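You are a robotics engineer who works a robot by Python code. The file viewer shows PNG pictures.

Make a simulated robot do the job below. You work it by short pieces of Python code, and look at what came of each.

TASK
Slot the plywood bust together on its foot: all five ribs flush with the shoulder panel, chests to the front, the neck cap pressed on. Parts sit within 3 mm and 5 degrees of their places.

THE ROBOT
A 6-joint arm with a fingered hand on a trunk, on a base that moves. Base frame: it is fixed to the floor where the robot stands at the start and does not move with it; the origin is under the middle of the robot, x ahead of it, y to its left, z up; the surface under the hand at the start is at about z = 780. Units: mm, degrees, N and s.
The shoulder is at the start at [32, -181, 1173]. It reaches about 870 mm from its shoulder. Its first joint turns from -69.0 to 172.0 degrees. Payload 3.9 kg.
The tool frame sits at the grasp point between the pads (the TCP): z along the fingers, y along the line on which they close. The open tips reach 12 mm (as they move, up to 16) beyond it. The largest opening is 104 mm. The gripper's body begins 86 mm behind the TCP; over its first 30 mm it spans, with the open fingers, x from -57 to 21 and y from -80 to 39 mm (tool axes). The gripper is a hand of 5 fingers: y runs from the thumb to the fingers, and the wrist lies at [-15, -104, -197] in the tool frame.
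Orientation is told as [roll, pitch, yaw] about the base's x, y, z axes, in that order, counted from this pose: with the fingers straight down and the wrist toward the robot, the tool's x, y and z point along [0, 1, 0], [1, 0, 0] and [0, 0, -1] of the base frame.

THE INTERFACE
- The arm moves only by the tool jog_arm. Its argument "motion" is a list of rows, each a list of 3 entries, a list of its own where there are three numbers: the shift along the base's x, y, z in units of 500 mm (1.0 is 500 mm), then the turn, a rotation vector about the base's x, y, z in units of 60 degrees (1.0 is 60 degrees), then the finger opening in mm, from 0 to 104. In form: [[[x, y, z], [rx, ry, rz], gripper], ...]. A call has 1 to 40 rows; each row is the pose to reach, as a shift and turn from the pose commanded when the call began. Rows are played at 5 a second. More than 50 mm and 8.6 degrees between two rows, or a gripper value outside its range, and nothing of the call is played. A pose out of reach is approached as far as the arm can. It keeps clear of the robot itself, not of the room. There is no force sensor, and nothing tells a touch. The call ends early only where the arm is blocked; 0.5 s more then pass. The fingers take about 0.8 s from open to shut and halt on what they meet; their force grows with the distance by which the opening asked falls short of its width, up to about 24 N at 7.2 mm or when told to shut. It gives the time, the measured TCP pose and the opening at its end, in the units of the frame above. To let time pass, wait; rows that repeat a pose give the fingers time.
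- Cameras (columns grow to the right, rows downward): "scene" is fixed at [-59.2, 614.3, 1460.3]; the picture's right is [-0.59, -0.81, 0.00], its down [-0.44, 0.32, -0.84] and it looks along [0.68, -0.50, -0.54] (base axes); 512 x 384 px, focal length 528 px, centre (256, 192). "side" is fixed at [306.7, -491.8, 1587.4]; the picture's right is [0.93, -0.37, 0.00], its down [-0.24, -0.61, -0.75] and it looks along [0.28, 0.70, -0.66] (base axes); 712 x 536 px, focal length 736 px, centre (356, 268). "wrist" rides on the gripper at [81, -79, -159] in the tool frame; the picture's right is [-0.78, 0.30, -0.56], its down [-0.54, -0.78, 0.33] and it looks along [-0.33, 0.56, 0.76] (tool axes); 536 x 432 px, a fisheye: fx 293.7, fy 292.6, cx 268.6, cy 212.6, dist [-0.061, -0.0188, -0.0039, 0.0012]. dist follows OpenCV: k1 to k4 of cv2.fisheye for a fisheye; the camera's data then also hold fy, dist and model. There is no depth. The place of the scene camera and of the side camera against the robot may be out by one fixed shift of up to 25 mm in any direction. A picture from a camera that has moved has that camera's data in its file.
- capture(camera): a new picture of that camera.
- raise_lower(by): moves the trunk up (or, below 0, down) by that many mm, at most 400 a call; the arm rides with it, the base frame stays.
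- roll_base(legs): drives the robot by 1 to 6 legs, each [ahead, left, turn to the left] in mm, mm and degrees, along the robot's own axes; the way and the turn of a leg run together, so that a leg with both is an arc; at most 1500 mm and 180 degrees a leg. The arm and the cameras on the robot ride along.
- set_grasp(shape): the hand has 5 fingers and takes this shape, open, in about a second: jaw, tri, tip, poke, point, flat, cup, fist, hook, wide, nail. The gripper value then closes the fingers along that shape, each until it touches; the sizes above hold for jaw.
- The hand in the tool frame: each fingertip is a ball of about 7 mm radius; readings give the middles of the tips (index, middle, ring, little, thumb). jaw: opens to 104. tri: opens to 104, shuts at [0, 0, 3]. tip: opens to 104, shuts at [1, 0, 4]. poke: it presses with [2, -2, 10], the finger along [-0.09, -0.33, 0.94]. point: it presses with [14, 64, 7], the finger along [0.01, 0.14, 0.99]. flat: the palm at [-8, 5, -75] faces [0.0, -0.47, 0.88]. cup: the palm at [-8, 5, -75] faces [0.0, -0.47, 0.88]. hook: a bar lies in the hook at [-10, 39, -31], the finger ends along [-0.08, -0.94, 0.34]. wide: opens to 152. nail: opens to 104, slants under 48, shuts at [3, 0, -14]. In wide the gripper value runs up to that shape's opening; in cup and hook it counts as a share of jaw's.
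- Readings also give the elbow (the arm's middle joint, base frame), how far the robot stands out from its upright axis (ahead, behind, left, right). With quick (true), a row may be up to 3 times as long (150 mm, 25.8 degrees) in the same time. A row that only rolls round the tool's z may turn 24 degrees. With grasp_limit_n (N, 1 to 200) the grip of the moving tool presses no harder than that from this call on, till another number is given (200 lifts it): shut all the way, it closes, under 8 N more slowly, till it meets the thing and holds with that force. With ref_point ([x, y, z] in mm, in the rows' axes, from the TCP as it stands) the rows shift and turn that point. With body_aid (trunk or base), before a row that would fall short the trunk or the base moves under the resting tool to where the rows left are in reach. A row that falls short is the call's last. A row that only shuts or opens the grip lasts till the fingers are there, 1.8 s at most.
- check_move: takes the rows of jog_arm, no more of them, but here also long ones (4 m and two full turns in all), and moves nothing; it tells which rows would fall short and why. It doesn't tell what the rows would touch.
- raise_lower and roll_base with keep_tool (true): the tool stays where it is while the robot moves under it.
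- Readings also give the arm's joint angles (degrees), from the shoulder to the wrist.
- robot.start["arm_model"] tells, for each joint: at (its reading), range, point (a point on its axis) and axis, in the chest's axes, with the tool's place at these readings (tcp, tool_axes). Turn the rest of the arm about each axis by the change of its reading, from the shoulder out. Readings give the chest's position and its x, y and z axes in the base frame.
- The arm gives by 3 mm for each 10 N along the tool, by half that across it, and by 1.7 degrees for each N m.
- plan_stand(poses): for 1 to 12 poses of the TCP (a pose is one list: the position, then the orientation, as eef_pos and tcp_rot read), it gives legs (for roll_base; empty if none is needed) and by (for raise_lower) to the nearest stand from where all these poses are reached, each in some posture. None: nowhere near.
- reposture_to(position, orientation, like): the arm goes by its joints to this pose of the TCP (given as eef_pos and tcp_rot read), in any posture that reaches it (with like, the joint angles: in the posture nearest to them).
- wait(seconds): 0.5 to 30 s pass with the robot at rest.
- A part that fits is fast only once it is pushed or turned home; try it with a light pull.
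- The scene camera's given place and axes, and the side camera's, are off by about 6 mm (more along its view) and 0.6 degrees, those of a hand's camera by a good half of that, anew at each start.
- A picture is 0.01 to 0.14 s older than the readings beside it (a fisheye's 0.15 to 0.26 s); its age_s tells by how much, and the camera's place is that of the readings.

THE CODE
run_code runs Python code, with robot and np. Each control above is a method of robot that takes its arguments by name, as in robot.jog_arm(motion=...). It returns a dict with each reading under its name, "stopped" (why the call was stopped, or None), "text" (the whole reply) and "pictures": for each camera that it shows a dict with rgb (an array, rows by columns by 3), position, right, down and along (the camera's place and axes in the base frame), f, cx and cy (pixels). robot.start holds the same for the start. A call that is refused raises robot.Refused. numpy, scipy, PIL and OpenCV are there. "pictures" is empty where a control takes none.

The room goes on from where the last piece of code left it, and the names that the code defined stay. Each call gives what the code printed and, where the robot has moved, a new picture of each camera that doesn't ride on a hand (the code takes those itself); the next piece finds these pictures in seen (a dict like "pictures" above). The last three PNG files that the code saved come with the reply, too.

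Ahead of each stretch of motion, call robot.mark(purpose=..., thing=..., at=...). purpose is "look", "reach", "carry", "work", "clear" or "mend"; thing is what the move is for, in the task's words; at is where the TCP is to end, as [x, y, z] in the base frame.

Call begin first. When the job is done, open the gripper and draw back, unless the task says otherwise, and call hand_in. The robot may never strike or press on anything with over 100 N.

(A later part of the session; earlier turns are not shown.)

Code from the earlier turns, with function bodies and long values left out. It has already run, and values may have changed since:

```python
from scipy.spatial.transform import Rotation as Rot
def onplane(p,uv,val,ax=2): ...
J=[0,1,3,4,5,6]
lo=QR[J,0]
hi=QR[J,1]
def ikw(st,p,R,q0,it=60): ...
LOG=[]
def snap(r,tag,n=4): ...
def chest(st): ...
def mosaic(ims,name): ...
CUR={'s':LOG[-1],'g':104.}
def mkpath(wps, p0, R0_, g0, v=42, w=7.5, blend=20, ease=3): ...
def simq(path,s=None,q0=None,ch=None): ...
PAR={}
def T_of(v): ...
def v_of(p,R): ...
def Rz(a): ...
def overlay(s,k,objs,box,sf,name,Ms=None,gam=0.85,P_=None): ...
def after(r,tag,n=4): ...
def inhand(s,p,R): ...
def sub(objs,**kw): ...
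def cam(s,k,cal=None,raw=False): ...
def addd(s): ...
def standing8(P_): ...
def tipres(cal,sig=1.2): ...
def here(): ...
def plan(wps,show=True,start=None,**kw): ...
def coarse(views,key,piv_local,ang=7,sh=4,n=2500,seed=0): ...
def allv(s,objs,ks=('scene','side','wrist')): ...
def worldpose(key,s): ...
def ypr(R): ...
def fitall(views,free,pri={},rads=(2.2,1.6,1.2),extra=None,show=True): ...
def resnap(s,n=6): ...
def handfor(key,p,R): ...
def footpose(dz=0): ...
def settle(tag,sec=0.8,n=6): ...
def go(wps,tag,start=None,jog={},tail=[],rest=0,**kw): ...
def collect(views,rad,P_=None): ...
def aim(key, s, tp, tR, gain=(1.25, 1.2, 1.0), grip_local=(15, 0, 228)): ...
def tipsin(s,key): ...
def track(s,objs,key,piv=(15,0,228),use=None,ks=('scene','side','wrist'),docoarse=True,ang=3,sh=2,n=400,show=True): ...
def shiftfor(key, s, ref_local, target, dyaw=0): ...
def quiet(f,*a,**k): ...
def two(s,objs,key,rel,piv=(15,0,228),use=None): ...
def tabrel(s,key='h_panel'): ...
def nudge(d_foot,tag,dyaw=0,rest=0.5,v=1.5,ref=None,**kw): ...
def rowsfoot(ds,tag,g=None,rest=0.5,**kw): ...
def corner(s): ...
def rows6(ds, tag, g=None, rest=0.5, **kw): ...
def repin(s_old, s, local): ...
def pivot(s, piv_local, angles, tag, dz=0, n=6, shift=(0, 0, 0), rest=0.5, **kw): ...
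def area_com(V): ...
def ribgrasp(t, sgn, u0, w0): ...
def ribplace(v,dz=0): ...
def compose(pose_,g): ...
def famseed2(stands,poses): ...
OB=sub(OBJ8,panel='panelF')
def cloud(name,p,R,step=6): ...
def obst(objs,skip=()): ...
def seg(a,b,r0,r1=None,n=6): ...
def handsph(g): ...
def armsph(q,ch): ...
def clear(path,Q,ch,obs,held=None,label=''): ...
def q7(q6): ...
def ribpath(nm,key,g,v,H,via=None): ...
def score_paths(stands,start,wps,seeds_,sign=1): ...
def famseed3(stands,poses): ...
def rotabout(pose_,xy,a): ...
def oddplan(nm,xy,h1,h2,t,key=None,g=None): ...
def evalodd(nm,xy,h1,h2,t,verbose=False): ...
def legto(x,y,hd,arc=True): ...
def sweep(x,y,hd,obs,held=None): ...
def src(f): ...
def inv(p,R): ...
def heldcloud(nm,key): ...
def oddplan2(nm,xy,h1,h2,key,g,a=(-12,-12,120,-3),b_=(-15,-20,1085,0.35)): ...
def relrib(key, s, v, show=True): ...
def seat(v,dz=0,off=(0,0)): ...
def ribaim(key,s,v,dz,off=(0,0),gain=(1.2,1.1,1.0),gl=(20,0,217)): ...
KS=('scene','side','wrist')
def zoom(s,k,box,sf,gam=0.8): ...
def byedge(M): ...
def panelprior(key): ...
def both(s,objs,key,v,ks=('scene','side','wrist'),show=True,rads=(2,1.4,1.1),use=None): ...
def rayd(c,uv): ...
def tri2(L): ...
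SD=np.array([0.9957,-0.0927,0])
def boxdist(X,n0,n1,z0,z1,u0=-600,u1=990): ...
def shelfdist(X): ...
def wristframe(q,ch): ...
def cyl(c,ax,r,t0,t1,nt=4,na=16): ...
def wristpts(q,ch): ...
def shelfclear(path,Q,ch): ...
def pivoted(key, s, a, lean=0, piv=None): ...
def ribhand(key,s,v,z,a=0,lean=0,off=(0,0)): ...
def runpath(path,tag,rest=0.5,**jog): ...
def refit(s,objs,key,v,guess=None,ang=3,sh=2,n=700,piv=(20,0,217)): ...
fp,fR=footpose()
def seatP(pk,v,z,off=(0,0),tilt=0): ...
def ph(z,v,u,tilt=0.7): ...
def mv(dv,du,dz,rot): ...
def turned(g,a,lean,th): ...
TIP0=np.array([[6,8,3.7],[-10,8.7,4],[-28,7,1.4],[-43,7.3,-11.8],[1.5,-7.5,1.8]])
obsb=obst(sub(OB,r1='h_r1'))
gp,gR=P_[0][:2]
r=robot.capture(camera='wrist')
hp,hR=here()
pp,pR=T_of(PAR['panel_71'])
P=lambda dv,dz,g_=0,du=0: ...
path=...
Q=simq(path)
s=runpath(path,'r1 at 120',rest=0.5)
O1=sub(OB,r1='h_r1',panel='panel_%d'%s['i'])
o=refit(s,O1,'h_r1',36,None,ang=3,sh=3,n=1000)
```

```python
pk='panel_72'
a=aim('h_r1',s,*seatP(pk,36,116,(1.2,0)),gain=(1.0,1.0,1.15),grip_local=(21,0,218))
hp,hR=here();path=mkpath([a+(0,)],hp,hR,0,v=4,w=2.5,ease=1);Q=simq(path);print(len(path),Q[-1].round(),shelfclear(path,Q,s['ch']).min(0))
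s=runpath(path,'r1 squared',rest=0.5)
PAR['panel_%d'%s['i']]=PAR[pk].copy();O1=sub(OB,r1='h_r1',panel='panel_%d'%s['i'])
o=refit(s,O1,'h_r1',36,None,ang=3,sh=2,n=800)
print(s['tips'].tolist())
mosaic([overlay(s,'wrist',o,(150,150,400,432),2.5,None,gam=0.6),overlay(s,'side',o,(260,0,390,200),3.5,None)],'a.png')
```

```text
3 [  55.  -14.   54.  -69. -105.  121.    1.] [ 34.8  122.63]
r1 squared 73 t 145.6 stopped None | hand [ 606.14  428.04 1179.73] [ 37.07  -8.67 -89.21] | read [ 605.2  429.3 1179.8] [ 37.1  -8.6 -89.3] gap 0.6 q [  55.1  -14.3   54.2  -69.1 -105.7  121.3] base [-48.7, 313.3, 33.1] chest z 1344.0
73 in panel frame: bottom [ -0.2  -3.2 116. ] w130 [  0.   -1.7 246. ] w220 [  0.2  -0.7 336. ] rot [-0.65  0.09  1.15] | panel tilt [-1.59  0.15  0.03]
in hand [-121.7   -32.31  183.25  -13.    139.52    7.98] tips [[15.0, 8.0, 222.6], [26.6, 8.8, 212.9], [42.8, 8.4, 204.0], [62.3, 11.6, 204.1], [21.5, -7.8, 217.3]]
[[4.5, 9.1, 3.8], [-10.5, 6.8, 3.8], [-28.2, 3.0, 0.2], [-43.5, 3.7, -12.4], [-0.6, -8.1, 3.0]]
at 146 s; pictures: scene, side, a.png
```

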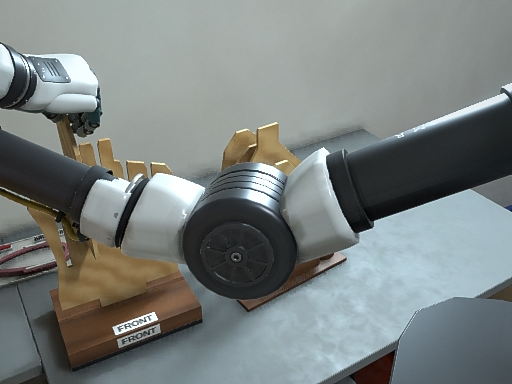

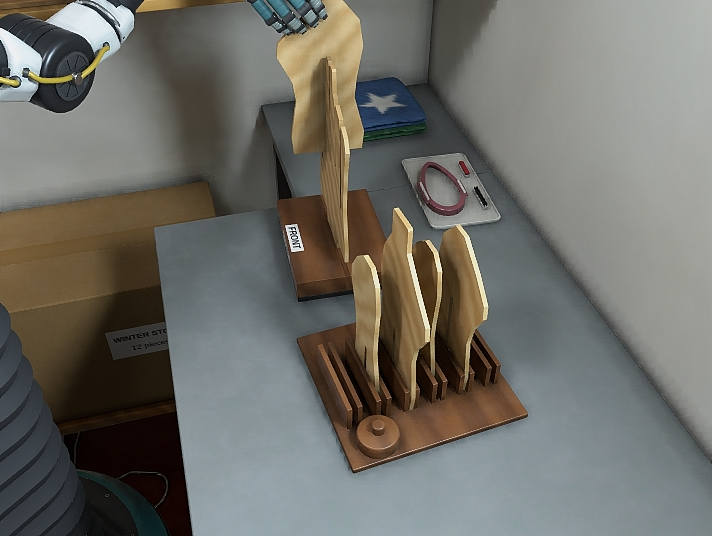

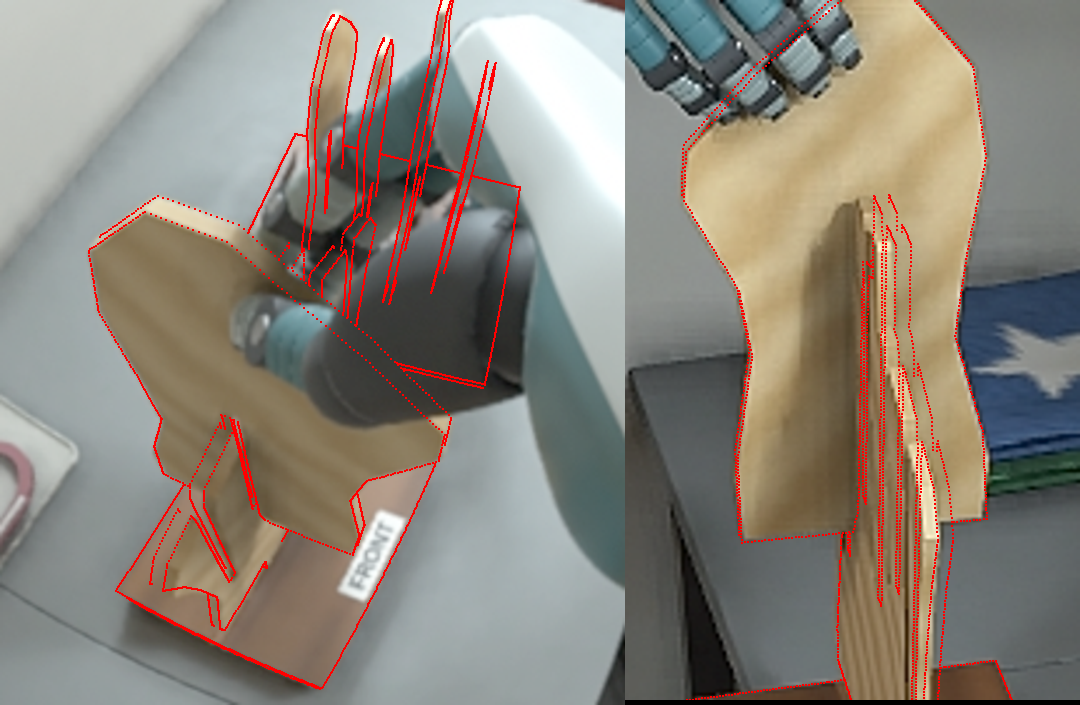

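```python
def paneltilt(a):
    pp,pR=T_of(PAR['panelF']);fp,fR=footpose();c=fp+[0,0,-15];dR=Rot.from_rotvec(fR[:,0]*np.radians(a)).as_matrix();return v_of(c+dR@(pp-c),dR@pR)
def findtilt(s,objs,show=True):
    pk='panel_%d'%s['i'];o=sub(objs,panel=pk);best=[]
    for a in np.arange(-1.8,1.81,0.3):
        PAR[pk]=paneltilt(a);Ms=collect([(s,'side',o,['panel'])],1.0)
        best.append((sum((np.exp(-0.5*(M['off']/0.5)**2)*M['wt']).sum() for M in Ms),a))
    sc_,a=max(best);PAR[pk]=paneltilt(a)
    if show: print('tilt scan',[int(b[0]) for b in best],round(a,1))
    return o
def refit(s,objs,key,v,guess=None,ang=3,sh=2,n=700,piv=(20,0,217)):
    if guess is not None: PAR[key]=guess.copy()
    objs=findtilt(s,objs,False)
    quiet(track,s,objs,key,piv,None,KS,True,ang,sh,n);o,Ms=both(s,objs,key,v);print('in hand',PAR[key],'tips',tipsin(s,key).round(1).tolist());PAR[key+'%d'%s['i']]=PAR[key].copy();return o
o=findtilt(s,O1)
o=refit(s,O1,'h_r1',36,None,ang=2,sh=2,n=500)
mosaic([overlay(s,'wrist',o,(180,250,330,432),3.8,None,gam=0.6),overlay(s,'side',o,(260,0,390,200),3.5,None)],'a.png')
```

```text
tilt scan [43, 48, 54, 44, 57, 70, 127, 76, 71, 73, 72, 56, 57] 0.0
73 in panel frame: bottom [ -0.    0.1 115.7] w130 [  0.5   4.8 245.7] w220 [  0.9   8.1 335.6] rot [-2.08  0.26  1.22] | panel tilt [-0.12 -0.01 -0.01]
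in hand [-121.68  -32.17  183.38  -12.95  139.57    7.97] tips [[14.9, 8.0, 222.7], [26.6, 8.7, 212.9], [42.7, 8.4, 204.0], [62.3, 11.6, 204.2], [21.5, -7.9, 217.4]]
at 146 s; pictures: a.png
```

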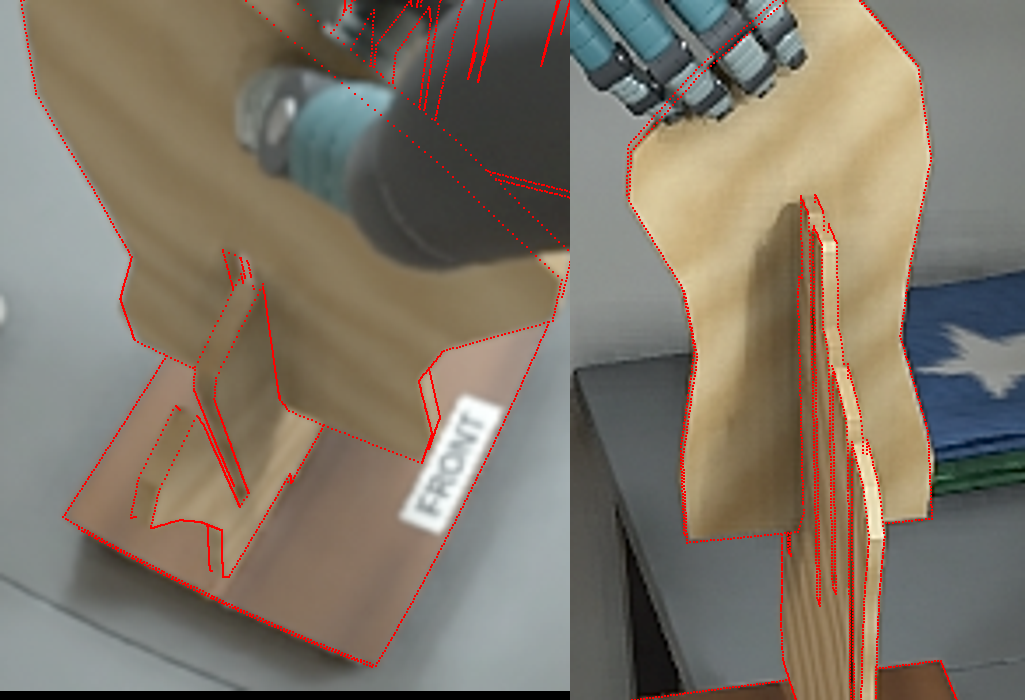

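```python
g=inv(*T_of(PAR['h_r1']));th=(g[0]+g[1]@s['tips'][4])*[1,0,1]
def lastpath(A_,L_,zs):
    out=[]
    for z in zs:
        f=np.clip((92-z)/80,0,1);out.append(compose(seat(36,z),turned(g,f*A_,f*L_,th))+(0,))
    return out
zs=[100,92,80,66,52,38,25,14,6,1,-0.5]
for A_,L_ in ((14,7),(17,7),(17,9),(20,7),(20,9)):
    P_=lastpath(A_,L_,zs);Q=simq(P_);print(A_,L_,Q[:,6].all(),'j6',Q[:,4].min().round(),Q[-1,:6].round(),'low',shelfclear(P_,Q,s['ch'])[:,0].round());clear(P_,Q,s['ch'],obsb)
gg=turned(g,17,9,th);print((gg[0]+s['tips']@gg[1].T).round(1))
```

```text
14 7 True j6 -105.0 [  50.  -12.   50.  -53. -104.  128.] low [31. 23. 20. 17. 14. 12.  9.  7.  6.  2.  0.]
 {'hand-panel': (3.0, 10)}
17 7 True j6 -106.0 [  52.  -11.   48.  -50. -105.  127.] low [31. 23. 21. 19. 17. 15. 15. 13.  8.  6.  6.]
 {'hand-panel': (2.8, 8)}
17 9 True j6 -106.0 [  51.  -11.   51.  -49. -105.  126.] low [31. 23. 22. 21. 20. 19. 19. 20. 15. 12. 11.]
 {'hand-panel': (2.8, 8)}
20 7 True j6 -108.0 [  54.  -10.   47.  -48. -107.  125.] low [31. 23. 22. 21. 20. 18. 18. 18. 14. 10.  9.]
 {'hand-panel': (2.6, 8)}
20 9 True j6 -108.0 [  53.  -10.   49.  -47. -107.  125.] low [31. 23. 23. 23. 23. 23. 23. 24. 21. 17. 15.]
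 {'hand-panel': (2.6, 8)}
[[ 13.7   8.4 219.3]
 [ 27.6   8.2 213.3]
 [ 45.7   7.2 209.6]
 [ 64.4  11.3 214.9]
 [ 21.5  -7.8 218.6]]
at 146 s; pictures: none, as the robot has not moved
```

```python
hp,hR=here()
first=lastpath(18,9,[103])[0]
path=mkpath([first],hp,hR,0,v=6,w=1,ease=1)+lastpath(18,9,[95,86,76,65,54,43,33,27,25])
Q=simq(path);print(len(path),shelfclear(path,Q,s['ch']).min(0))
f=(92-25)/80;guess=v_of(*inv(*turned(g,f*18,f*9,th)))
s=runpath(path,'r1 at 25',rest=0.5)
o=refit(s,sub(OB,r1='h_r1'),'h_r1',36,guess,ang=4,sh=4,n=1500)
print(s['tips'].tolist(),shelfclear([here()+(0,)],[np.array(s['q'])[J]],s['ch']))
mosaic([overlay(s,'wrist',o,(130,180,400,432),2.6,None,gam=0.6),overlay(s,'side',o,(250,0,400,280),2.6,None)],'a.png')
```

```text
12 [ 20.18 132.16]
r1 at 25 74 t 149.1 stopped None | hand [ 595.65  429.79 1087.18] [ 25.35   0.55 -88.31] | read [ 595.5  430.9 1086.8] [ 25.4   0.6 -88.4] gap 0.5 q [  51.9  -12.    52.8  -52.9 -107.1  124.5] base [-48.7, 313.3, 33.1] chest z 1344.0
74 in panel frame: bottom [-1.3 -0.5 24.3] w130 [ -0.3  -0.  154.3] w220 [  0.3   0.3 244.3] rot [-0.2   0.42  0.11] | panel tilt [0.24 0.02 0.07]
in hand [-74.94   3.64 208.82 -12.93 154.35  -3.12] tips [[13.7, 6.8, 219.4], [27.9, 8.5, 212.9], [45.0, 8.3, 208.0], [64.6, 11.6, 213.6], [21.6, -8.3, 218.0]]
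[[5.2, 7.4, 4.1], [-10.5, 6.8, 3.8], [-27.8, 3.7, 1.1], [-43.5, 3.7, -12.4], [-0.2, -8.8, 3.1]] [[ 20.65 192.85]]
at 149 s; pictures: scene, side, a.png
```

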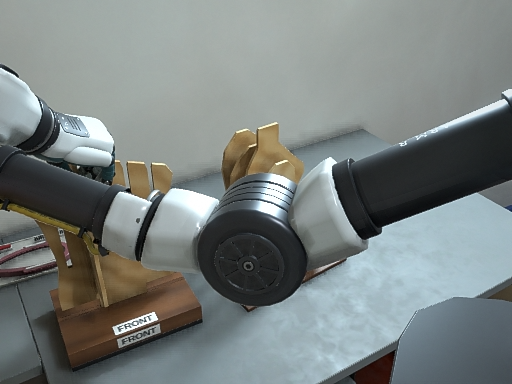

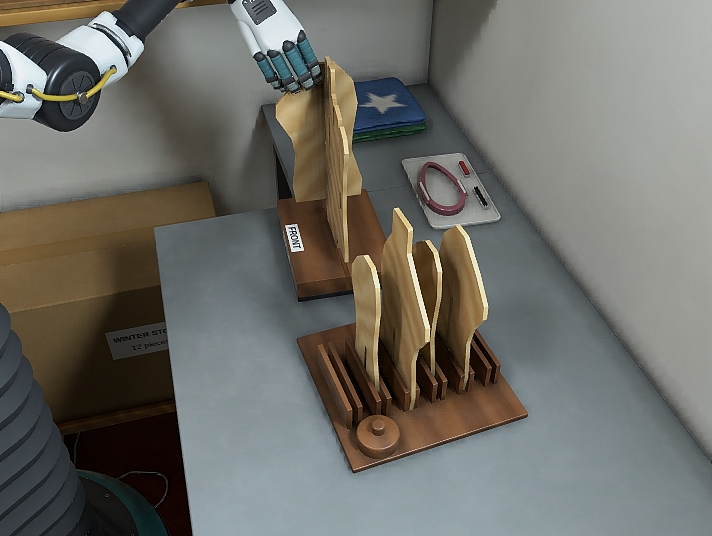

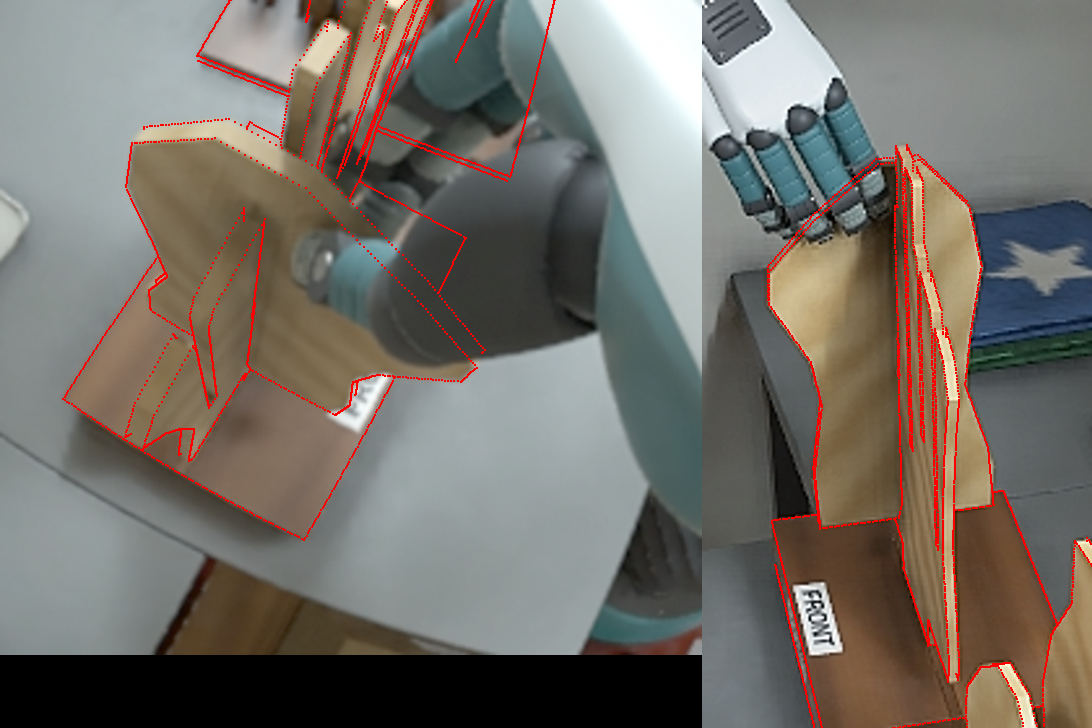

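```python
g=inv(*T_of(PAR['h_r1']));th=(g[0]+g[1]@s['tips'][4])*[1,0,1]
path=[compose(seat(36,z,(0,-0.6)),turned(g,f*3,f*1.8,th))+(0,) for z,f in ((20,.2),(13,.55),(6,.85),(1,1),(-2,1))]
Q=simq(path);print(shelfclear(path,Q,s['ch'])[:,0])
s=runpath(path,'r1 home',rest=0.5)
o=refit(s,sub(OB,r1='h_r1'),'h_r1',36,v_of(*inv(*turned(g,3,1.8,th))),ang=2,sh=3,n=1000)
print(s['tips'].tolist(),shelfclear([here()+(0,)],[np.array(s['q'])[J]],s['ch']))
mosaic([overlay(s,'wrist',o,(130,180,400,432),2.6,None,gam=0.6),overlay(s,'side',o,(250,30,400,280),2.9,None)],'a.png')
overlay(s,'scene',o,(30,220,200,350),6,'b.png');
```

```text
[18.69 17.05 14.8  12.97 11.44]
r1 home 75 t 151.0 stopped None | hand [ 597.31  430.27 1061.74] [ 22.33   2.12 -88.4 ] | read [ 596.2  430.5 1062.3] [ 22.3   2.1 -88.5] gap 1.4 q [  52.   -11.    49.8  -48.7 -106.3  126.1] base [-48.8, 313.3, 33.1] chest z 1344.0
75 in panel frame: bottom [ 0.  -0.2 -0.9] w130 [ -0.2   0.1 129.1] w220 [ -0.3   0.2 219.1] rot [-0.11 -0.08  0.49] | panel tilt [ 0.03 -0.07  0.18]
in hand [-64.84  11.09 212.12 -11.77 157.32  -5.61] tips [[12.2, 8.3, 219.7], [28.1, 8.8, 213.3], [45.4, 8.2, 209.3], [64.8, 11.5, 215.8], [21.4, -7.9, 218.5]]
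[[6.6, 8.6, 3.8], [-10.5, 6.8, 3.8], [-27.8, 3.7, 1.1], [-43.5, 3.7, -12.4], [-0.2, -8.8, 3.1]] [[ 10.66 213.33]]
at 151 s; pictures: scene, side, a.png, b.png
```

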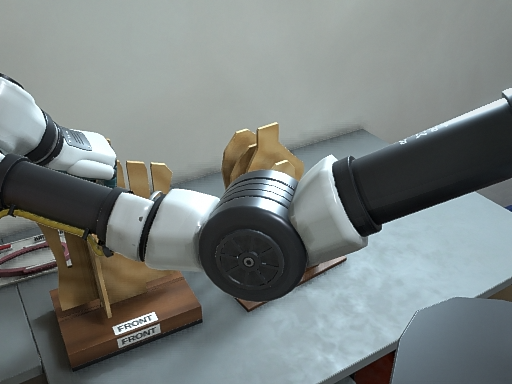

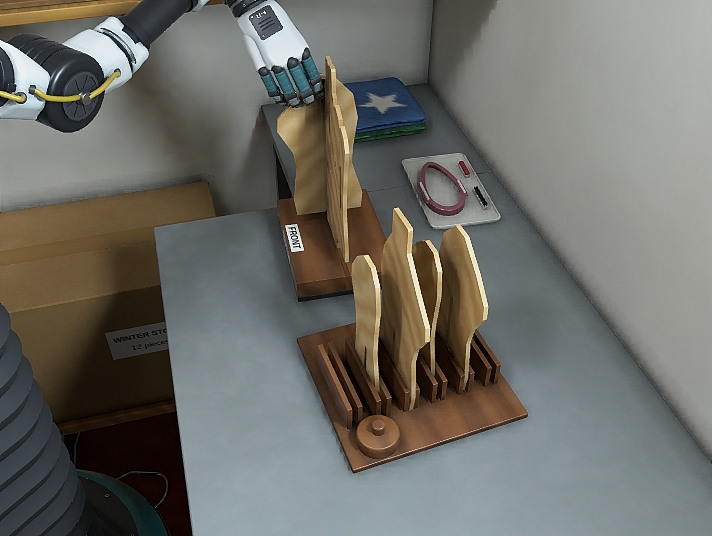

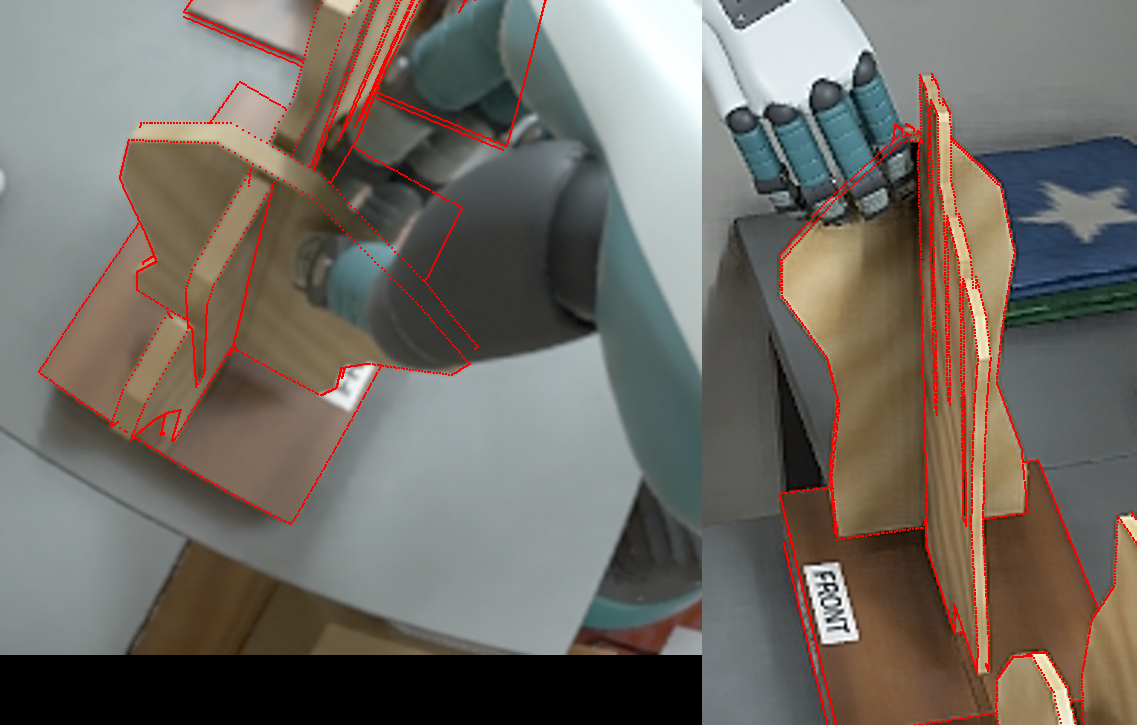

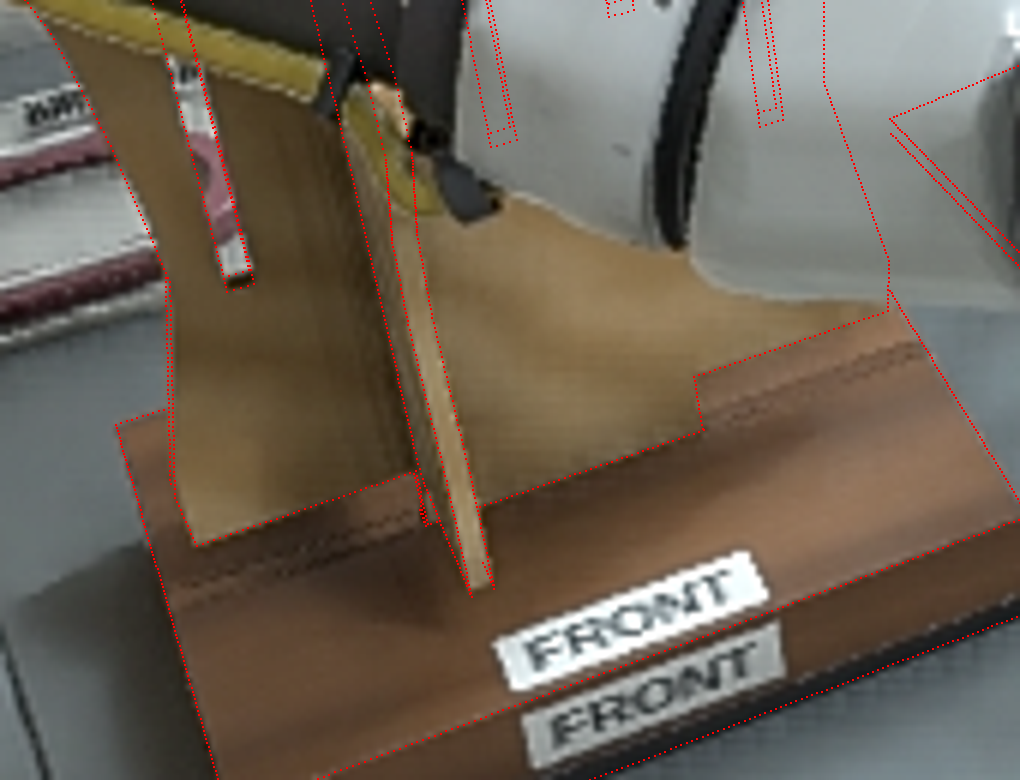

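```python
PAR['r1F']=v_of(*seat(36,0))
OB=sub(OB,r1='r1F')
def insertion(v,g,zs,st,q0):
    ch=chest(st);P_=[compose(seat(v,z),g)+(0,) for z in zs];q,ok=ikw(ch,*P_[0][:2],q7(q0),100)
    if not ok: return None
    Q=simq(P_,q0=q,ch=ch);return P_,Q,ch
zs=[290,250,200,160,130,100,70,40,20,0]
for t,u0,w0 in ((60,20,228),(50,20,228),(42,20,230),(70,20,228)):
    g=ribgrasp(t,1,u0,w0);print('t',t,(g[0]+TIP0@g[1].T).round().tolist())
    for st in ((-49,313,33,170),(-49,313,26,170),(-20,300,28,170),(-30,350,25,170)):
        r_=insertion(0,g,zs,st,[60,-15,55,-85,-105,125])
        if r_ is None: print('  ',st,'no');continue
        P_,Q,ch=r_;sc_=shelfclear(P_,Q,ch);print('  ',st,Q[:,6].all(),Q[0,:6].round(),Q[-1,:6].round(),'low',sc_[:,0].round().astype(int),'up',sc_[:,1].min().round())
```

```text
t 60 [[14.0, 7.0, 232.0], [22.0, 9.0, 219.0], [33.0, 9.0, 204.0], [52.0, 10.0, 198.0], [18.0, -8.0, 227.0]]
   (-49, 313, 33, 170) True [  62.  -14.   64.  -85. -104.  120.] [ 37. -13.  53. -82. -94. 155.] low [56 58 61 55 30  8  5 19 22 26] up 27.0
   (-49, 313, 26, 170) True [  65.  -21.   57.  -86. -102.  124.] [ 41. -19.  44. -86. -91. 159.] low [59 60 63 56 29  6  8 21 23 27] up 27.0
   (-20, 300, 28, 170) no
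   (-30, 350, 25, 170) True [  59.  -22.   69.  -88. -100.  117.] [ 33. -20.  58. -87. -88. 152.] low [55 56 59 53 30  7  2 16 22 26] up 27.0
t 50 [[13.0, 7.0, 231.0], [23.0, 9.0, 219.0], [37.0, 9.0, 207.0], [57.0, 10.0, 204.0], [18.0, -8.0, 227.0]]
   (-49, 313, 33, 170) True [  68.  -13.   59.  -79. -110.  114.] [ 40. -13.  54. -75. -98. 146.] low [61 55 57 59 57 30  7  0 10 21] up 28.0
   (-49, 313, 26, 170) True [  71.  -20.   51.  -79. -109.  119.] [ 44. -19.  45. -78. -95. 149.] low [62 57 59 62 56 29  6  3 13 22] up 28.0
   (-20, 300, 28, 170) True [  67.  -22.   58.  -83. -111.  116.] [ 39. -21.  52. -80. -97. 147.] low [62 56 58 60 57 29  7  1 11 21] up 28.0
   (-30, 350, 25, 170) True [  65.  -20.   64.  -82. -108.  111.] [ 36. -19.  59. -80. -93. 142.] low [61 53 55 57 54 32  5 -3  7 18] up 28.0
t 42 [[13.0, 7.0, 232.0], [25.0, 9.0, 222.0], [40.0, 9.0, 211.0], [60.0, 10.0, 211.0], [18.0, -8.0, 229.0]]
   (-49, 313, 33, 170) no
   (-49, 313, 26, 170) True [  76.  -19.   45.  -72. -114.  116.] [ 47. -19.  44. -72. -98. 142.] low [76 57 57 59 61 48 23  3 -1  8] up 25.0
   (-20, 300, 28, 170) no
   (-30, 350, 25, 170) True [  70.  -19.   59.  -77. -114.  107.] [ 40. -19.  58. -74. -98. 135.] low [75 55 54 55 57 51 25  2 -6  3] up 22.0
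t 70 [[15.0, 7.0, 233.0], [20.0, 9.0, 218.0], [29.0, 9.0, 202.0], [46.0, 10.0, 193.0], [17.0, -8.0, 228.0]]
   (-49, 313, 33, 170) True [ 57. -15.  68. -91. -97. 128.] [ 35. -13.  50. -89. -91. 167.] low [61 63 60 26  5 13 22 26 29 31] up 37.0
   (-49, 313, 26, 170) True [ 59. -22.  60. -93. -95. 132.] [ 39. -19.  41. -93. -89. 170.] low [63 66 61 26  8 16 23 27 29 29] up 37.0
   (-20, 300, 28, 170) no
   (-30, 350, 25, 170) False [ 54. -23.  72. -94. -92. 125.] [ 30. -19.  56. -95. -86. 164.] low [59 62 57 26  5 10 22 25 29 32] up 37.0
at 151 s; pictures: none, as the robot has not moved
```

```python
# subpixel bottom edge of the shelf in the side picture
img=LOG[56]['side']['rgb'].astype(float);chn=img[...,0]-img[...,2];pts=[]
for x in range(5,225,10):
    col=chn[:40,x-2:x+3].mean(1);y0=26.5-x*0.1;ys=np.arange(int(y0)-3,int(y0)+4);ys=ys[ys>=0]
    d=col[ys]-col[ys+1];d=np.maximum(d,0);pts.append((x+.5,(d*(ys+1)).sum()/d.sum()))
X=np.array([onplane(cam(LOG[56],'side'),uv,1141.5) for uv in pts]);print(np.polyfit(X[:,0],X[:,1],1),X[[0,-1]].round())
SO=np.array([983,551.5,0])-SD*983
def yawed(pose_,a,v):
    c=seat(v,0)[0];c[2]=pose_[0][2];return c+Rz(a)@(pose_[0]-c),Rz(a)@pose_[1]
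zs=[290,200,160,130,115,100,85,70,55,40,20,0]
for t in (60,66):
  g=ribgrasp(t,1,21,228)
  for yw in (0,4,8):
    ch=chest((-49,313,31,170));P_=[yawed(compose(seat(0,z),g),yw,0)+(0,) for z in zs];q,ok=ikw(ch,*P_[0][:2],q7([60,-15,55,-85,-105,125]),100);Q=simq(P_,q0=q,ch=ch)
    print(t,yw,Q[:,6].all(),Q[0,:6].round(),Q[-1,:6].round(),shelfclear(P_,Q,ch)[:,0].round().astype(int))
```

```text
[ -0.09 643.28] [[ 202.  625. 1142.]
 [ 501.  598. 1142.]]
60 0 True [  63.  -17.   62.  -85. -103.  121.] [ 38. -15.  51. -83. -93. 156.] [54 59 55 29 15  6  0  4 10 17 20 24]
60 4 True [  61.  -17.   68.  -84. -100.  117.] [ 35. -15.  57. -84. -89. 152.] [65 69 61 36 24 14 11 13 20 28 33 37]
60 8 True [ 59. -17.  73. -83. -97. 113.] [ 31. -15.  62. -84. -84. 149.] [76 80 69 45 34 24 22 24 30 38 47 50]
66 0 True [ 60. -17.  65. -89. -99. 125.] [ 37. -15.  49. -87. -91. 163.] [57 62 37 11  2  3 10 16 20 21 24 28]
66 4 True [ 57. -18.  70. -88. -96. 122.] [ 33. -15.  55. -88. -87. 159.] [67 73 44 22 13 14 18 25 32 34 38 42]
66 8 True [ 55. -18.  75. -86. -92. 118.] [ 30. -15.  61. -88. -82. 156.] [79 83 54 32 24 25 28 36 43 48 51 56]
at 151 s; pictures: none, as the robot has not moved
```

```python
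def margin(Q):
    mm=np.minimum(Q[:,:6]-lo,hi-Q[:,:6]);mm[:,2]=(mm[:,2]-10)/1.5
    return mm.min() if Q[:,6].all() else -99
def oddcarry(nm,key,g,v,ZHi,yw,xy=None,dh=0):
    p0,R0_=T_of(PAR[key]);hi_=yawed(seat(v,ZHi),yw,v);mid=rotabout(hi_,xy,-dh) if dh else hi_
    yaw=(ypr(mid[1]@R0_.T)[2]+270)%360-270;m1=p0+[0,0,55]
    return p0,R0_,hi_,mid,yaw,m1
res=[]
for t in (60,50):
  g=ribgrasp(t,1,21,228)
  for st in [(x,y,hd) for x,y in ((-49,313),(-20,300),(-20,270),(0,250),(-10,330)) for hd in (10,20,28,34)]:
    ch=chest(st+(170,));gp,gR=compose(T_of(PAR['r38']),g);q,ok=ikw(ch,gp,gR,q7([20,40,70,90,-50,0]),100)
    hp_=yawed(compose(seat(0,288),g),4,0);q2,ok2=ikw(ch,*hp_,q7([60,-15,55,-85,-105,125]),100)
    print(t,st,ok,q[J].round(),ok2,q2[J].round())
```

```text
60 (-49, 313, 10) True [ 26.  37.  67.  94. -55.  -0.] False [ 65. -23.  51. -88. -95. 126.]
60 (-49, 313, 20) True [  9.  54.  74. 115. -42.  -3.] False [ 63. -23.  57. -86. -97. 123.]
60 (-49, 313, 28) True [-10.  70.  73. 153. -33. -24.] True [ 61. -20.  65. -85. -99. 119.]
60 (-49, 313, 34) False [-30.  83.  62. 164. -41. -48.] True [  59.  -14.   71.  -84. -101.  116.]
60 (-20, 300, 10) True [ 18.  39.  79.  94. -50.   5.] False [ 60. -23.  58. -95. -95. 122.]
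60 (-20, 300, 20) True [ -0.  58.  84. 119. -33.  -1.] False [ 60. -23.  62. -91. -98. 121.]
60 (-20, 300, 28) False [-20.  77.  77. 164. -29. -38.] False [  59.  -23.   68.  -89. -100.  118.]
60 (-20, 300, 34) False [-32.  90.  55. 164. -62. -42.] True [  58.  -18.   74.  -88. -102.  114.]
60 (-20, 270, 10) True [ 17.  35.  83.  87. -49.  10.] False [ 63. -23.  52. -94. -98. 126.]
60 (-20, 270, 20) True [ -0.  55.  89. 108. -31.   7.] False [  63.  -23.   55.  -91. -100.  125.]
60 (-20, 270, 28) False [-19.  75.  84. 164. -23. -32.] False [  62.  -23.   61.  -89. -102.  122.]
60 (-20, 270, 34) False [-50.  98.  58. 164. -50. -56.] True [  60.  -20.   67.  -89. -103.  119.]
60 (0, 250, 10) True [ 12.  35.  90.  83. -47.  15.] False [ 61. -23.  55. -99. -99. 124.]
60 (0, 250, 20) True [ -5.  55.  96. 103. -26.  14.] False [  62.  -23.   56.  -94. -101.  125.]
60 (0, 250, 28) False [-23.  78.  87. 164. -20. -43.] False [  61.  -23.   61.  -92. -103.  123.]
60 (0, 250, 34) False [-29.  88.  66. 164. -54. -45.] False [  60.  -23.   66.  -91. -104.  120.]
60 (-10, 330, 10) True [ 16.  43.  77. 101. -51.   1.] False [ 56. -23.  67. -97. -92. 116.]
60 (-10, 330, 20) True [ -3.  63.  80. 132. -35. -11.] False [ 56. -23.  71. -92. -95. 115.]
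60 (-10, 330, 28) False [-26.  81.  71. 164. -37. -46.] False [ 56. -23.  77. -90. -98. 112.]
60 (-10, 330, 34) False [-52.  95.  50. 164. -63. -50.] True [  55.  -17.   82.  -88. -101.  109.]
50 (-49, 313, 10) True [ 25.  36.  75.  79. -56.   6.] False [  73.  -23.   43.  -79. -102.  121.]
50 (-49, 313, 20) True [  7.  55.  82.  97. -39.   9.] False [  70.  -23.   51.  -78. -104.  118.]
50 (-49, 313, 28) True [-15.  76.  82. 142. -23. -15.] True [  67.  -19.   60.  -79. -106.  113.]
50 (-49, 313, 34) False [-42.  96.  59. 164. -44. -53.] True [  65.  -12.   66.  -78. -108.  110.]
50 (-20, 300, 10) True [ 17.  38.  85.  78. -52.  12.] False [  68.  -23.   52.  -85. -104.  117.]
50 (-20, 300, 20) True [ -3.  59.  92.  97. -31.  15.] False [  67.  -23.   56.  -83. -106.  115.]
50 (-20, 300, 28) False [-27.  85.  83. 164. -20. -41.] True [  65.  -22.   64.  -83. -108.  111.]
50 (-20, 300, 34) False [-26.  88.  69. 151. -43. -40.] True [  63.  -16.   69.  -83. -109.  108.]
50 (-20, 270, 10) True [ 17.  34.  88.  72. -53.  16.] False [  71.  -23.   45.  -84. -106.  122.]
50 (-20, 270, 20) True [ -1.  54.  95.  85. -33.  23.] False [  70.  -23.   49.  -82. -107.  120.]
50 (-20, 270, 28) True [-24.  82.  91. 158. -12. -24.] False [  68.  -23.   56.  -82. -109.  117.]
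50 (-20, 270, 34) False [-25.  86.  71. 164. -41. -39.] True [  66.  -18.   62.  -82. -110.  113.]
50 (0, 250, 10) True [ 13.  33.  95.  68. -52.  21.] False [  69.  -23.   48.  -88. -108.  120.]
50 (0, 250, 20) True [ -6.  54. 102.  77. -30.  31.] False [  69.  -23.   50.  -85. -109.  120.]
50 (0, 250, 28) False [-40.  89. 106.  97.  14.  40.] False [  68.  -23.   55.  -85. -110.  118.]
50 (0, 250, 34) False [-63. 106. 109. 103.  42.  47.] True [  66.  -22.   61.  -85. -112.  114.]
50 (-10, 330, 10) True [ 15.  43.  84.  86. -51.   9.] False [  63.  -23.   61.  -88. -102.  111.]
50 (-10, 330, 20) True [ -7.  66.  89. 113. -29.   4.] False [  63.  -23.   66.  -85. -104.  109.]
50 (-10, 330, 28) False [-40.  96.  69. 164. -36. -56.] True [  61.  -22.   72.  -84. -107.  105.]
50 (-10, 330, 34) False [-55. 101.  56. 164. -47. -65.] True [  60.  -15.   78.  -83. -109.  102.]
at 151 s; pictures: none, as the robot has not moved
```

```python
def carrywps(key,g,v,ZHi,yw,a=(0,-5,130,-4),b_=(-20,-20,1090,0.25),c_=(-40,-110,1135,0.75)):
    p0,R0_=T_of(PAR[key]);hi_=yawed(seat(v,ZHi),yw,v);yaw=(ypr(hi_[1]@R0_.T)[2]+270)%360-270;m1=p0+[0,0,55]
    W=[(m1,R0_),(m1+a[:3],Rz(a[3])@R0_),(np.r_[p0[:2]+b_[:2],b_[2]]+[0,60,0],Rz(yaw*b_[3])@R0_),(np.r_[hi_[0][:2]+c_[:2],c_[2]],Rz(yaw*c_[3])@R0_),hi_]
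    return [compose(w,g)+(0,) for w in W]
obs3=obst(OB,skip=('r3',))
for t in (60,55):
  g=ribgrasp(t,1,21,228);held=cloud('r3',*inv(*g))
  for st in ((-49,313,27),(-49,313,29),(-70,300,27),(-70,280,27),(-49,313,20)):
    ch=chest(st+(170,));gp,gR=compose(T_of(PAR['r38']),g);q,ok=ikw(ch,gp,gR,q7([0,60,70,120,-40,0]),100)
    if not ok: print(t,st,'no pick');continue
    pa=mkpath(carrywps('r38',g,0,292,4),gp,gR,0,v=40,w=7.5,blend=25,ease=3);Q=simq(pa,q0=q,ch=ch)
    print(t,st,len(pa),'margin',round(margin(Q),1),'step',np.abs(np.diff(Q[:,:6],axis=0)).max().round(),q[J].round());
    if st==(-49,313,29) : print(Q.round().astype(int).T);clear(pa[4:],Q[4:],ch,obs3,held);print(shelfclear(pa,Q,ch).min(0))
```

```text
60 (-49, 313, 27) 20 margin -99 step 148.0 [ -7.  68.  73. 146. -33. -20.]
60 (-49, 313, 29) 20 margin -99 step 140.0 [-13.  72.  72. 159. -33. -28.]
[[ -15  -20  -33  -22  -31  -14  -11   -6   -1   -1   14   16   21   29   33   37   42   48   53   56]
 [  75   82   97   95  103  104  106  108  112  116   62   60   43   12   -5  -14  -19  -21  -21  -21]
 [  73   73   67   74   64   79   83   88   94   85  137  137  137  133  126  117  105   90   79   73]
 [ 164  164  164  164  164  164  164  164  164  164   24   16    0  -29  -49  -64  -76  -84  -87  -87]
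 [ -32  -32  -40  -34  -41  -23  -19  -15  -12   -8  -91  -91  -99 -100  -93  -88  -87  -91  -96  -98]
 [ -30  -35  -42  -31  -41  -22  -11    8   14  -53 -172 -172 -172 -172 -172 -172 -172 -172 -172 -172]
 [   1    0    0    0    0    0    0    0    0    0    0    0    0    0    0    0    0    0    0    0]]
 {'part-panel': (12.1, 14), 'part-r2': (21.3, 2), 'part-r4': (30.6, 1), 'part-r1': (58.6, 15)}
[74.3  35.59]
60 (-70, 300, 27) 20 margin -99 step 141.0 [  0.  63.  72. 132. -35. -11.]
60 (-70, 280, 27) 20 margin -99 step 159.0 [  0.  61.  76. 127. -32.  -6.]
60 (-49, 313, 20) 20 margin -99 step 143.0 [  9.  54.  74. 115. -42.  -3.]
55 (-49, 313, 27) 20 margin -99 step 188.0 [-10.  71.  78. 141. -28. -15.]
55 (-49, 313, 29) 20 margin -99 step 76.0 [-15.  75.  76. 157. -28. -26.]
[[-18 -24 -15 -14 -10  -9  -3   3   5   7  17  15  -4 -10 -13 -15 -19 -22 -23 -24]
 [ 79  87  88  92  94  95 100 106 112  99  78  71 112 136 147 147 147 147 147 147]
 [ 76  75  73  78  82  76  91  97 103 140 140 136 138 138 136 136 134 132 130 130]
 [163 164 164 141 139 160 139 139 139  66  47  24  31  42  53  60  65  68  70  71]
 [-27 -29 -41 -32 -26 -38 -17 -13 -10 -51 -79 -88 -76 -72 -65 -57 -47 -40 -36 -34]
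 [-29 -37 -25 -21  -8  -7  21  28  37 113 119 124 167 172 172 172 172 172 172 172]
 [  1   0   0   0   0   0   0   0   0   0   0   0   1   0   0   0   0   0   0   0]]
 {'part-panel': (12.1, 14), 'part-r2': (21.3, 2), 'part-r4': (30.6, 1), 'part-r1': (58.6, 15)}
[162.73  34.92]
55 (-70, 300, 27) 20 margin -99 step 73.0 [ -2.  64.  77. 124. -32.  -5.]
55 (-70, 280, 27) 20 margin -99 step 152.0 [ -2.  63.  81. 117. -29.   2.]
55 (-49, 313, 20) 20 margin -99 step 137.0 [  8.  55.  79. 106. -40.   3.]
at 151 s; pictures: none, as the robot has not moved
```

```python
s=CUR['s'];hp,hR=here();obsA=obst(OB)
path=[(hp,hR,14)]+mkpath([(hp+fR@[0,-8,22],hR,16),(hp+fR@[0,-35,85],hR,22)],hp+fR@[0,-1,0],hR,14,v=30,blend=10,ease=3)
Q=simq(path);print(len(path),Q[-1].round(),shelfclear(path,Q,s['ch']).min(0));clear(path[1:],Q[1:],s['ch'],obsA)
robot.mark(purpose='clear',thing='left inner rib',at=path[-1][0].round().tolist())
s=runpath(path,'r1 released',rest=0)
sweep(s['base'][0],s['base'][1],12,obsA)
o=findtilt(s,OB)
PAR['r1x']=v_of(*seatP('panel_%d'%s['i'],36,0));o,Ms=both(s,sub(o,r1='r1x'),'r1x',36)
overlay(s,'wrist',o,(130,180,400,432),3,'a.png',gam=0.6);
```

```text
7 [  54.  -14.   61.  -55. -115.  116.    0.] [  9.06 131.02]
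 {'hand-r1': (1.8, 0), 'hand-panel': (5.5, 0)}
CHECK: would fall short: row 7 (row 7: joint 5 at its end (1 is at the shoulder); short by 9.0 mm and 1.0 degrees; no clear posture reaches the last pose from here; it does with the base 0.0 mm ahead and 100.0 to the left; it does with the tool turned by [10.0, -10.0, 4.0] degrees about the base axes; with body_aid the robot looks for a place from which the rows are in reach)
fingertips at the last pose, as now bent (base frame): [[569.0, 429.0, 1145.0], [553.0, 430.0, 1139.0], [536.0, 432.0, 1135.0], [517.0, 432.0, 1141.0], [562.0, 446.0, 1144.0]]
Traceback (most recent call last):
  File "code130", line 7, in <module>
    sweep(s['base'][0],s['base'][1],12,obsA)
          ~^^^^^^^^
TypeError: 'NoneType' object is not subscriptable
at 151 s; pictures: scene, side
```

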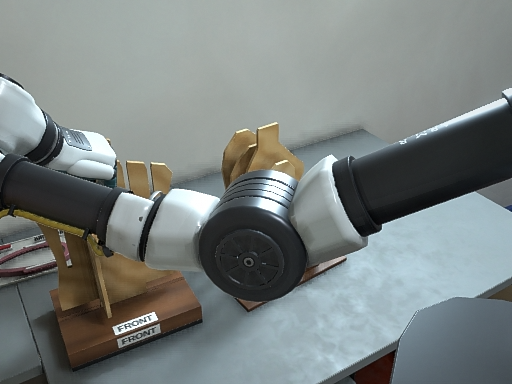

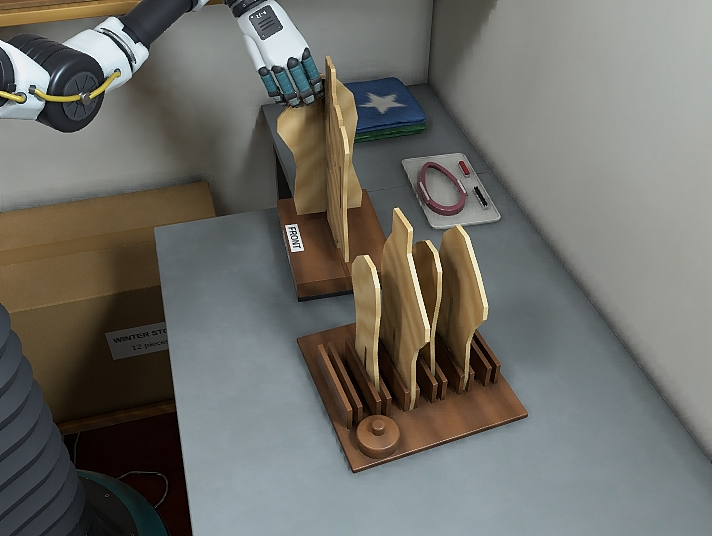

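```python
s=CUR['s'];hp,hR=here()
path=[(hp,hR,14)]+mkpath([(hp+fR@[0,-8,24],hR,16),(hp+fR@[8,-20,60],Rz(8)@hR,20),(hp+fR@[25,-25,100],Rz(28)@hR,24)],hp+fR@[0,-1,0],hR,14,v=32,blend=10,ease=3)
Q=simq(path);print(len(path),Q.round().T,shelfclear(path,Q,s['ch']).min(0));clear(path[1:],Q[1:],s['ch'],obsA)
robot.mark(purpose='clear',thing='left inner rib',at=path[-1][0].round().tolist())
s=runpath(path,'r1 released',rest=0)
sweep(s['base'][0],s['base'][1],12,obsA)
o=findtilt(s,OB)
PAR['r1x']=v_of(*seatP('panel_%d'%s['i'],36,0));o,Ms=both(s,sub(o,r1='r1x'),'r1x',36)
overlay(s,'wrist',o,(130,180,400,432),3,'a.png',gam=0.6);
```

```text
8 [[  52.   52.   52.   50.   48.   46.   46.   46.]
 [ -11.  -11.  -12.  -12.  -12.  -12.  -11.  -11.]
 [  49.   51.   55.   65.   72.   79.   83.   85.]
 [ -48.  -49.  -50.  -52.  -53.  -51.  -50.  -49.]
 [-106. -107. -109. -110. -109. -108. -108. -107.]
 [ 126.  125.  121.  111.  101.   92.   86.   83.]
 [   1.    1.    1.    1.    1.    1.    1.    1.]] [  9.06 143.07]
 {'hand-r1': (1.4, 0), 'hand-panel': (6.1, 0)}
r1 released 76 t 153.6 stopped None | hand [ 569.15  409.08 1160.87] [ 22.61   2.05 -60.1 ] | read [ 568.   408.8 1162.2] [ 22.7   2.  -60.3] gap 21.8 q [  45.4  -11.7   85.2  -49.6 -107.2   82.9] base [-48.7, 313.3, 33.1] chest z 1345.8
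[ 561.  185. 1166.] [ 23.   2. -81.] ["{'hand-panel': (45.1, 0)}", "{'hand-panel': (41.4, 0)}", "{'hand-panel': (48.6, 0)}", "{'hand-panel': (56.7, 0)}", '{}', '{}', '{}', '{}', '{}']
tilt scan [52, 48, 58, 35, 42, 56, 119, 74, 51, 51, 62, 54, 57] 0.0
76 in panel frame: bottom [-0.4  0.3 -0.6] w130 [ -0.5   0.  129.4] w220 [ -0.5  -0.1 219.4] rot [ 0.11 -0.01  0.58] | panel tilt [-0.04 -0.03  0.17]
at 154 s; pictures: scene, side, a.png
```

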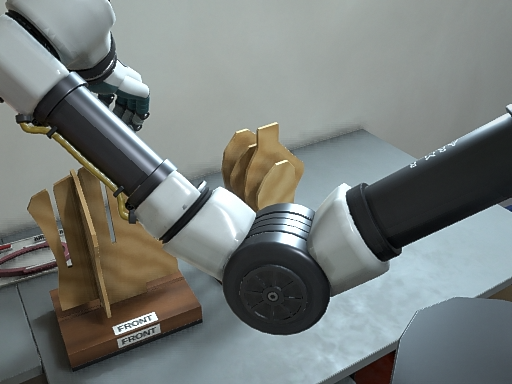

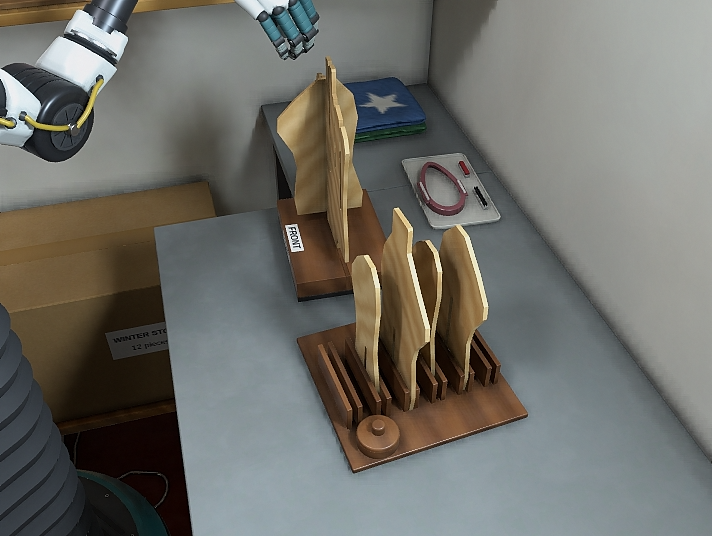

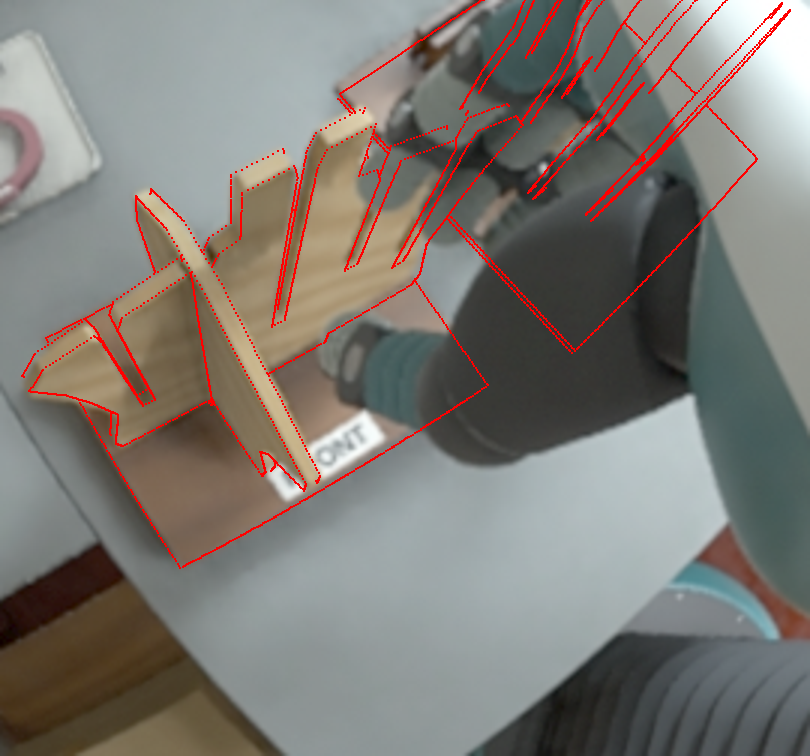

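```python
def oddplan3(key,g,v,ZHi,yw,xy,h1,h2,a=(0,-5,150,-4),b_=(-10,-10,1100,0.3)):
    p0,R0_=T_of(PAR[key]);hi_=yawed(seat(v,ZHi),yw,v);mid=rotabout(hi_,xy,h1-h2);yaw=(ypr(mid[1]@R0_.T)[2]+270)%360-270;m1=p0+[0,0,55]
    W=[(m1,R0_),(m1+a[:3],Rz(a[3])@R0_),((m1+mid[0])/2*[1,1,0]+b_[:3],Rz(yaw*b_[3])@R0_),mid]
    return [compose(w,g)+(0,) for w in W],mid
g3=ribgrasp(60,1,21,228);held=cloud('r3',*inv(*g3));xy=(-48.7,313.3)
for h1 in (5,9,13):
    ch=chest(xy+(h1,170));gp,gR=compose(T_of(PAR['r38']),g3);q,ok=ikw(ch,gp,gR,q7([20,40,70,90,-50,0]),100)
    for a,b_ in (((0,-5,150,-4),(-10,-10,1100,0.3)),((0,0,170,-6),(0,0,1080,0.25))):
        wps,mid=oddplan3('r38',g3,0,293,4,xy,h1,31,a,b_)
        pa=mkpath(wps,gp,gR,0,v=40,w=7.5,blend=25,ease=4);Q=simq(pa,q0=q,ch=ch)
        print(h1,len(pa),mid[0].round(),'margin',round(margin(Q),1),'step',np.abs(np.diff(Q[:,:6],axis=0)).max().round(),q[J].round(),Q[-1,:6].round(),'j6max',Q[:,4].max().round())
        pa2=mkpath(wps,gp,gR,0,v=15,w=2.5,blend=25,ease=1);clear(pa2[4:],simq(pa2,q0=q,ch=ch)[4:],ch,obs3,held)
```

```text
5 24 [ 580.   94. 1135.] margin 5.8 step 14.0 [ 34.  29.  62.  87. -60.  -3.] [  61.  -17.   68.  -84. -100.  117.] j6max -60.0
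 {'part-r2': (27.6, 12), 'part-r4': (30.6, 8), 'hand-r4': (55.1, 0), 'hand-r2': (66.3, 0)}
5 24 [ 580.   94. 1135.] margin 5.7 step 13.0 [ 34.  29.  62.  87. -60.  -3.] [  61.  -17.   68.  -84. -100.  117.] j6max -60.0
 {'part-r4': (29.9, 7), 'part-r2': (30.7, 11), 'hand-r4': (54.4, 0), 'hand-r2': (65.6, 0), 'hand-r5': (69.8, 0)}
9 23 [ 594.  139. 1135.] margin 5.9 step 15.0 [ 28.  35.  66.  92. -56.  -1.] [  61.  -17.   68.  -84. -100.  117.] j6max -56.0
 {'part-r2': (28.3, 12), 'part-r4': (30.6, 9), 'hand-r4': (55.5, 0), 'hand-r2': (66.7, 0), 'part-r5': (69.6, 10)}
9 24 [ 594.  139. 1135.] margin 5.9 step 13.0 [ 28.  35.  66.  92. -56.  -1.] [  61.  -17.   68.  -84. -100.  117.] j6max -56.0
 {'part-r4': (29.9, 7), 'part-r2': (30.8, 9), 'hand-r4': (54.8, 0), 'hand-r2': (66.0, 0)}
13 23 [ 605.  184. 1135.] margin 6.0 step 19.0 [ 22.  42.  70.  98. -51.   0.] [  61.  -17.   68.  -84. -100.  117.] j6max -47.0
 {'part-r2': (28.4, 12), 'part-r4': (30.5, 9), 'hand-r4': (54.9, 0), 'hand-r2': (66.1, 0), 'part-r5': (69.5, 10)}
13 23 [ 605.  184. 1135.] margin 6.0 step 17.0 [ 22.  42.  70.  98. -51.   0.] [  61.  -17.   68.  -84. -100.  117.] j6max -48.0
 {'part-r4': (29.8, 7), 'part-r2': (30.8, 9), 'hand-r4': (55.2, 0), 'hand-r2': (66.3, 0)}
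at 154 s; pictures: none, as the robot has not moved
```

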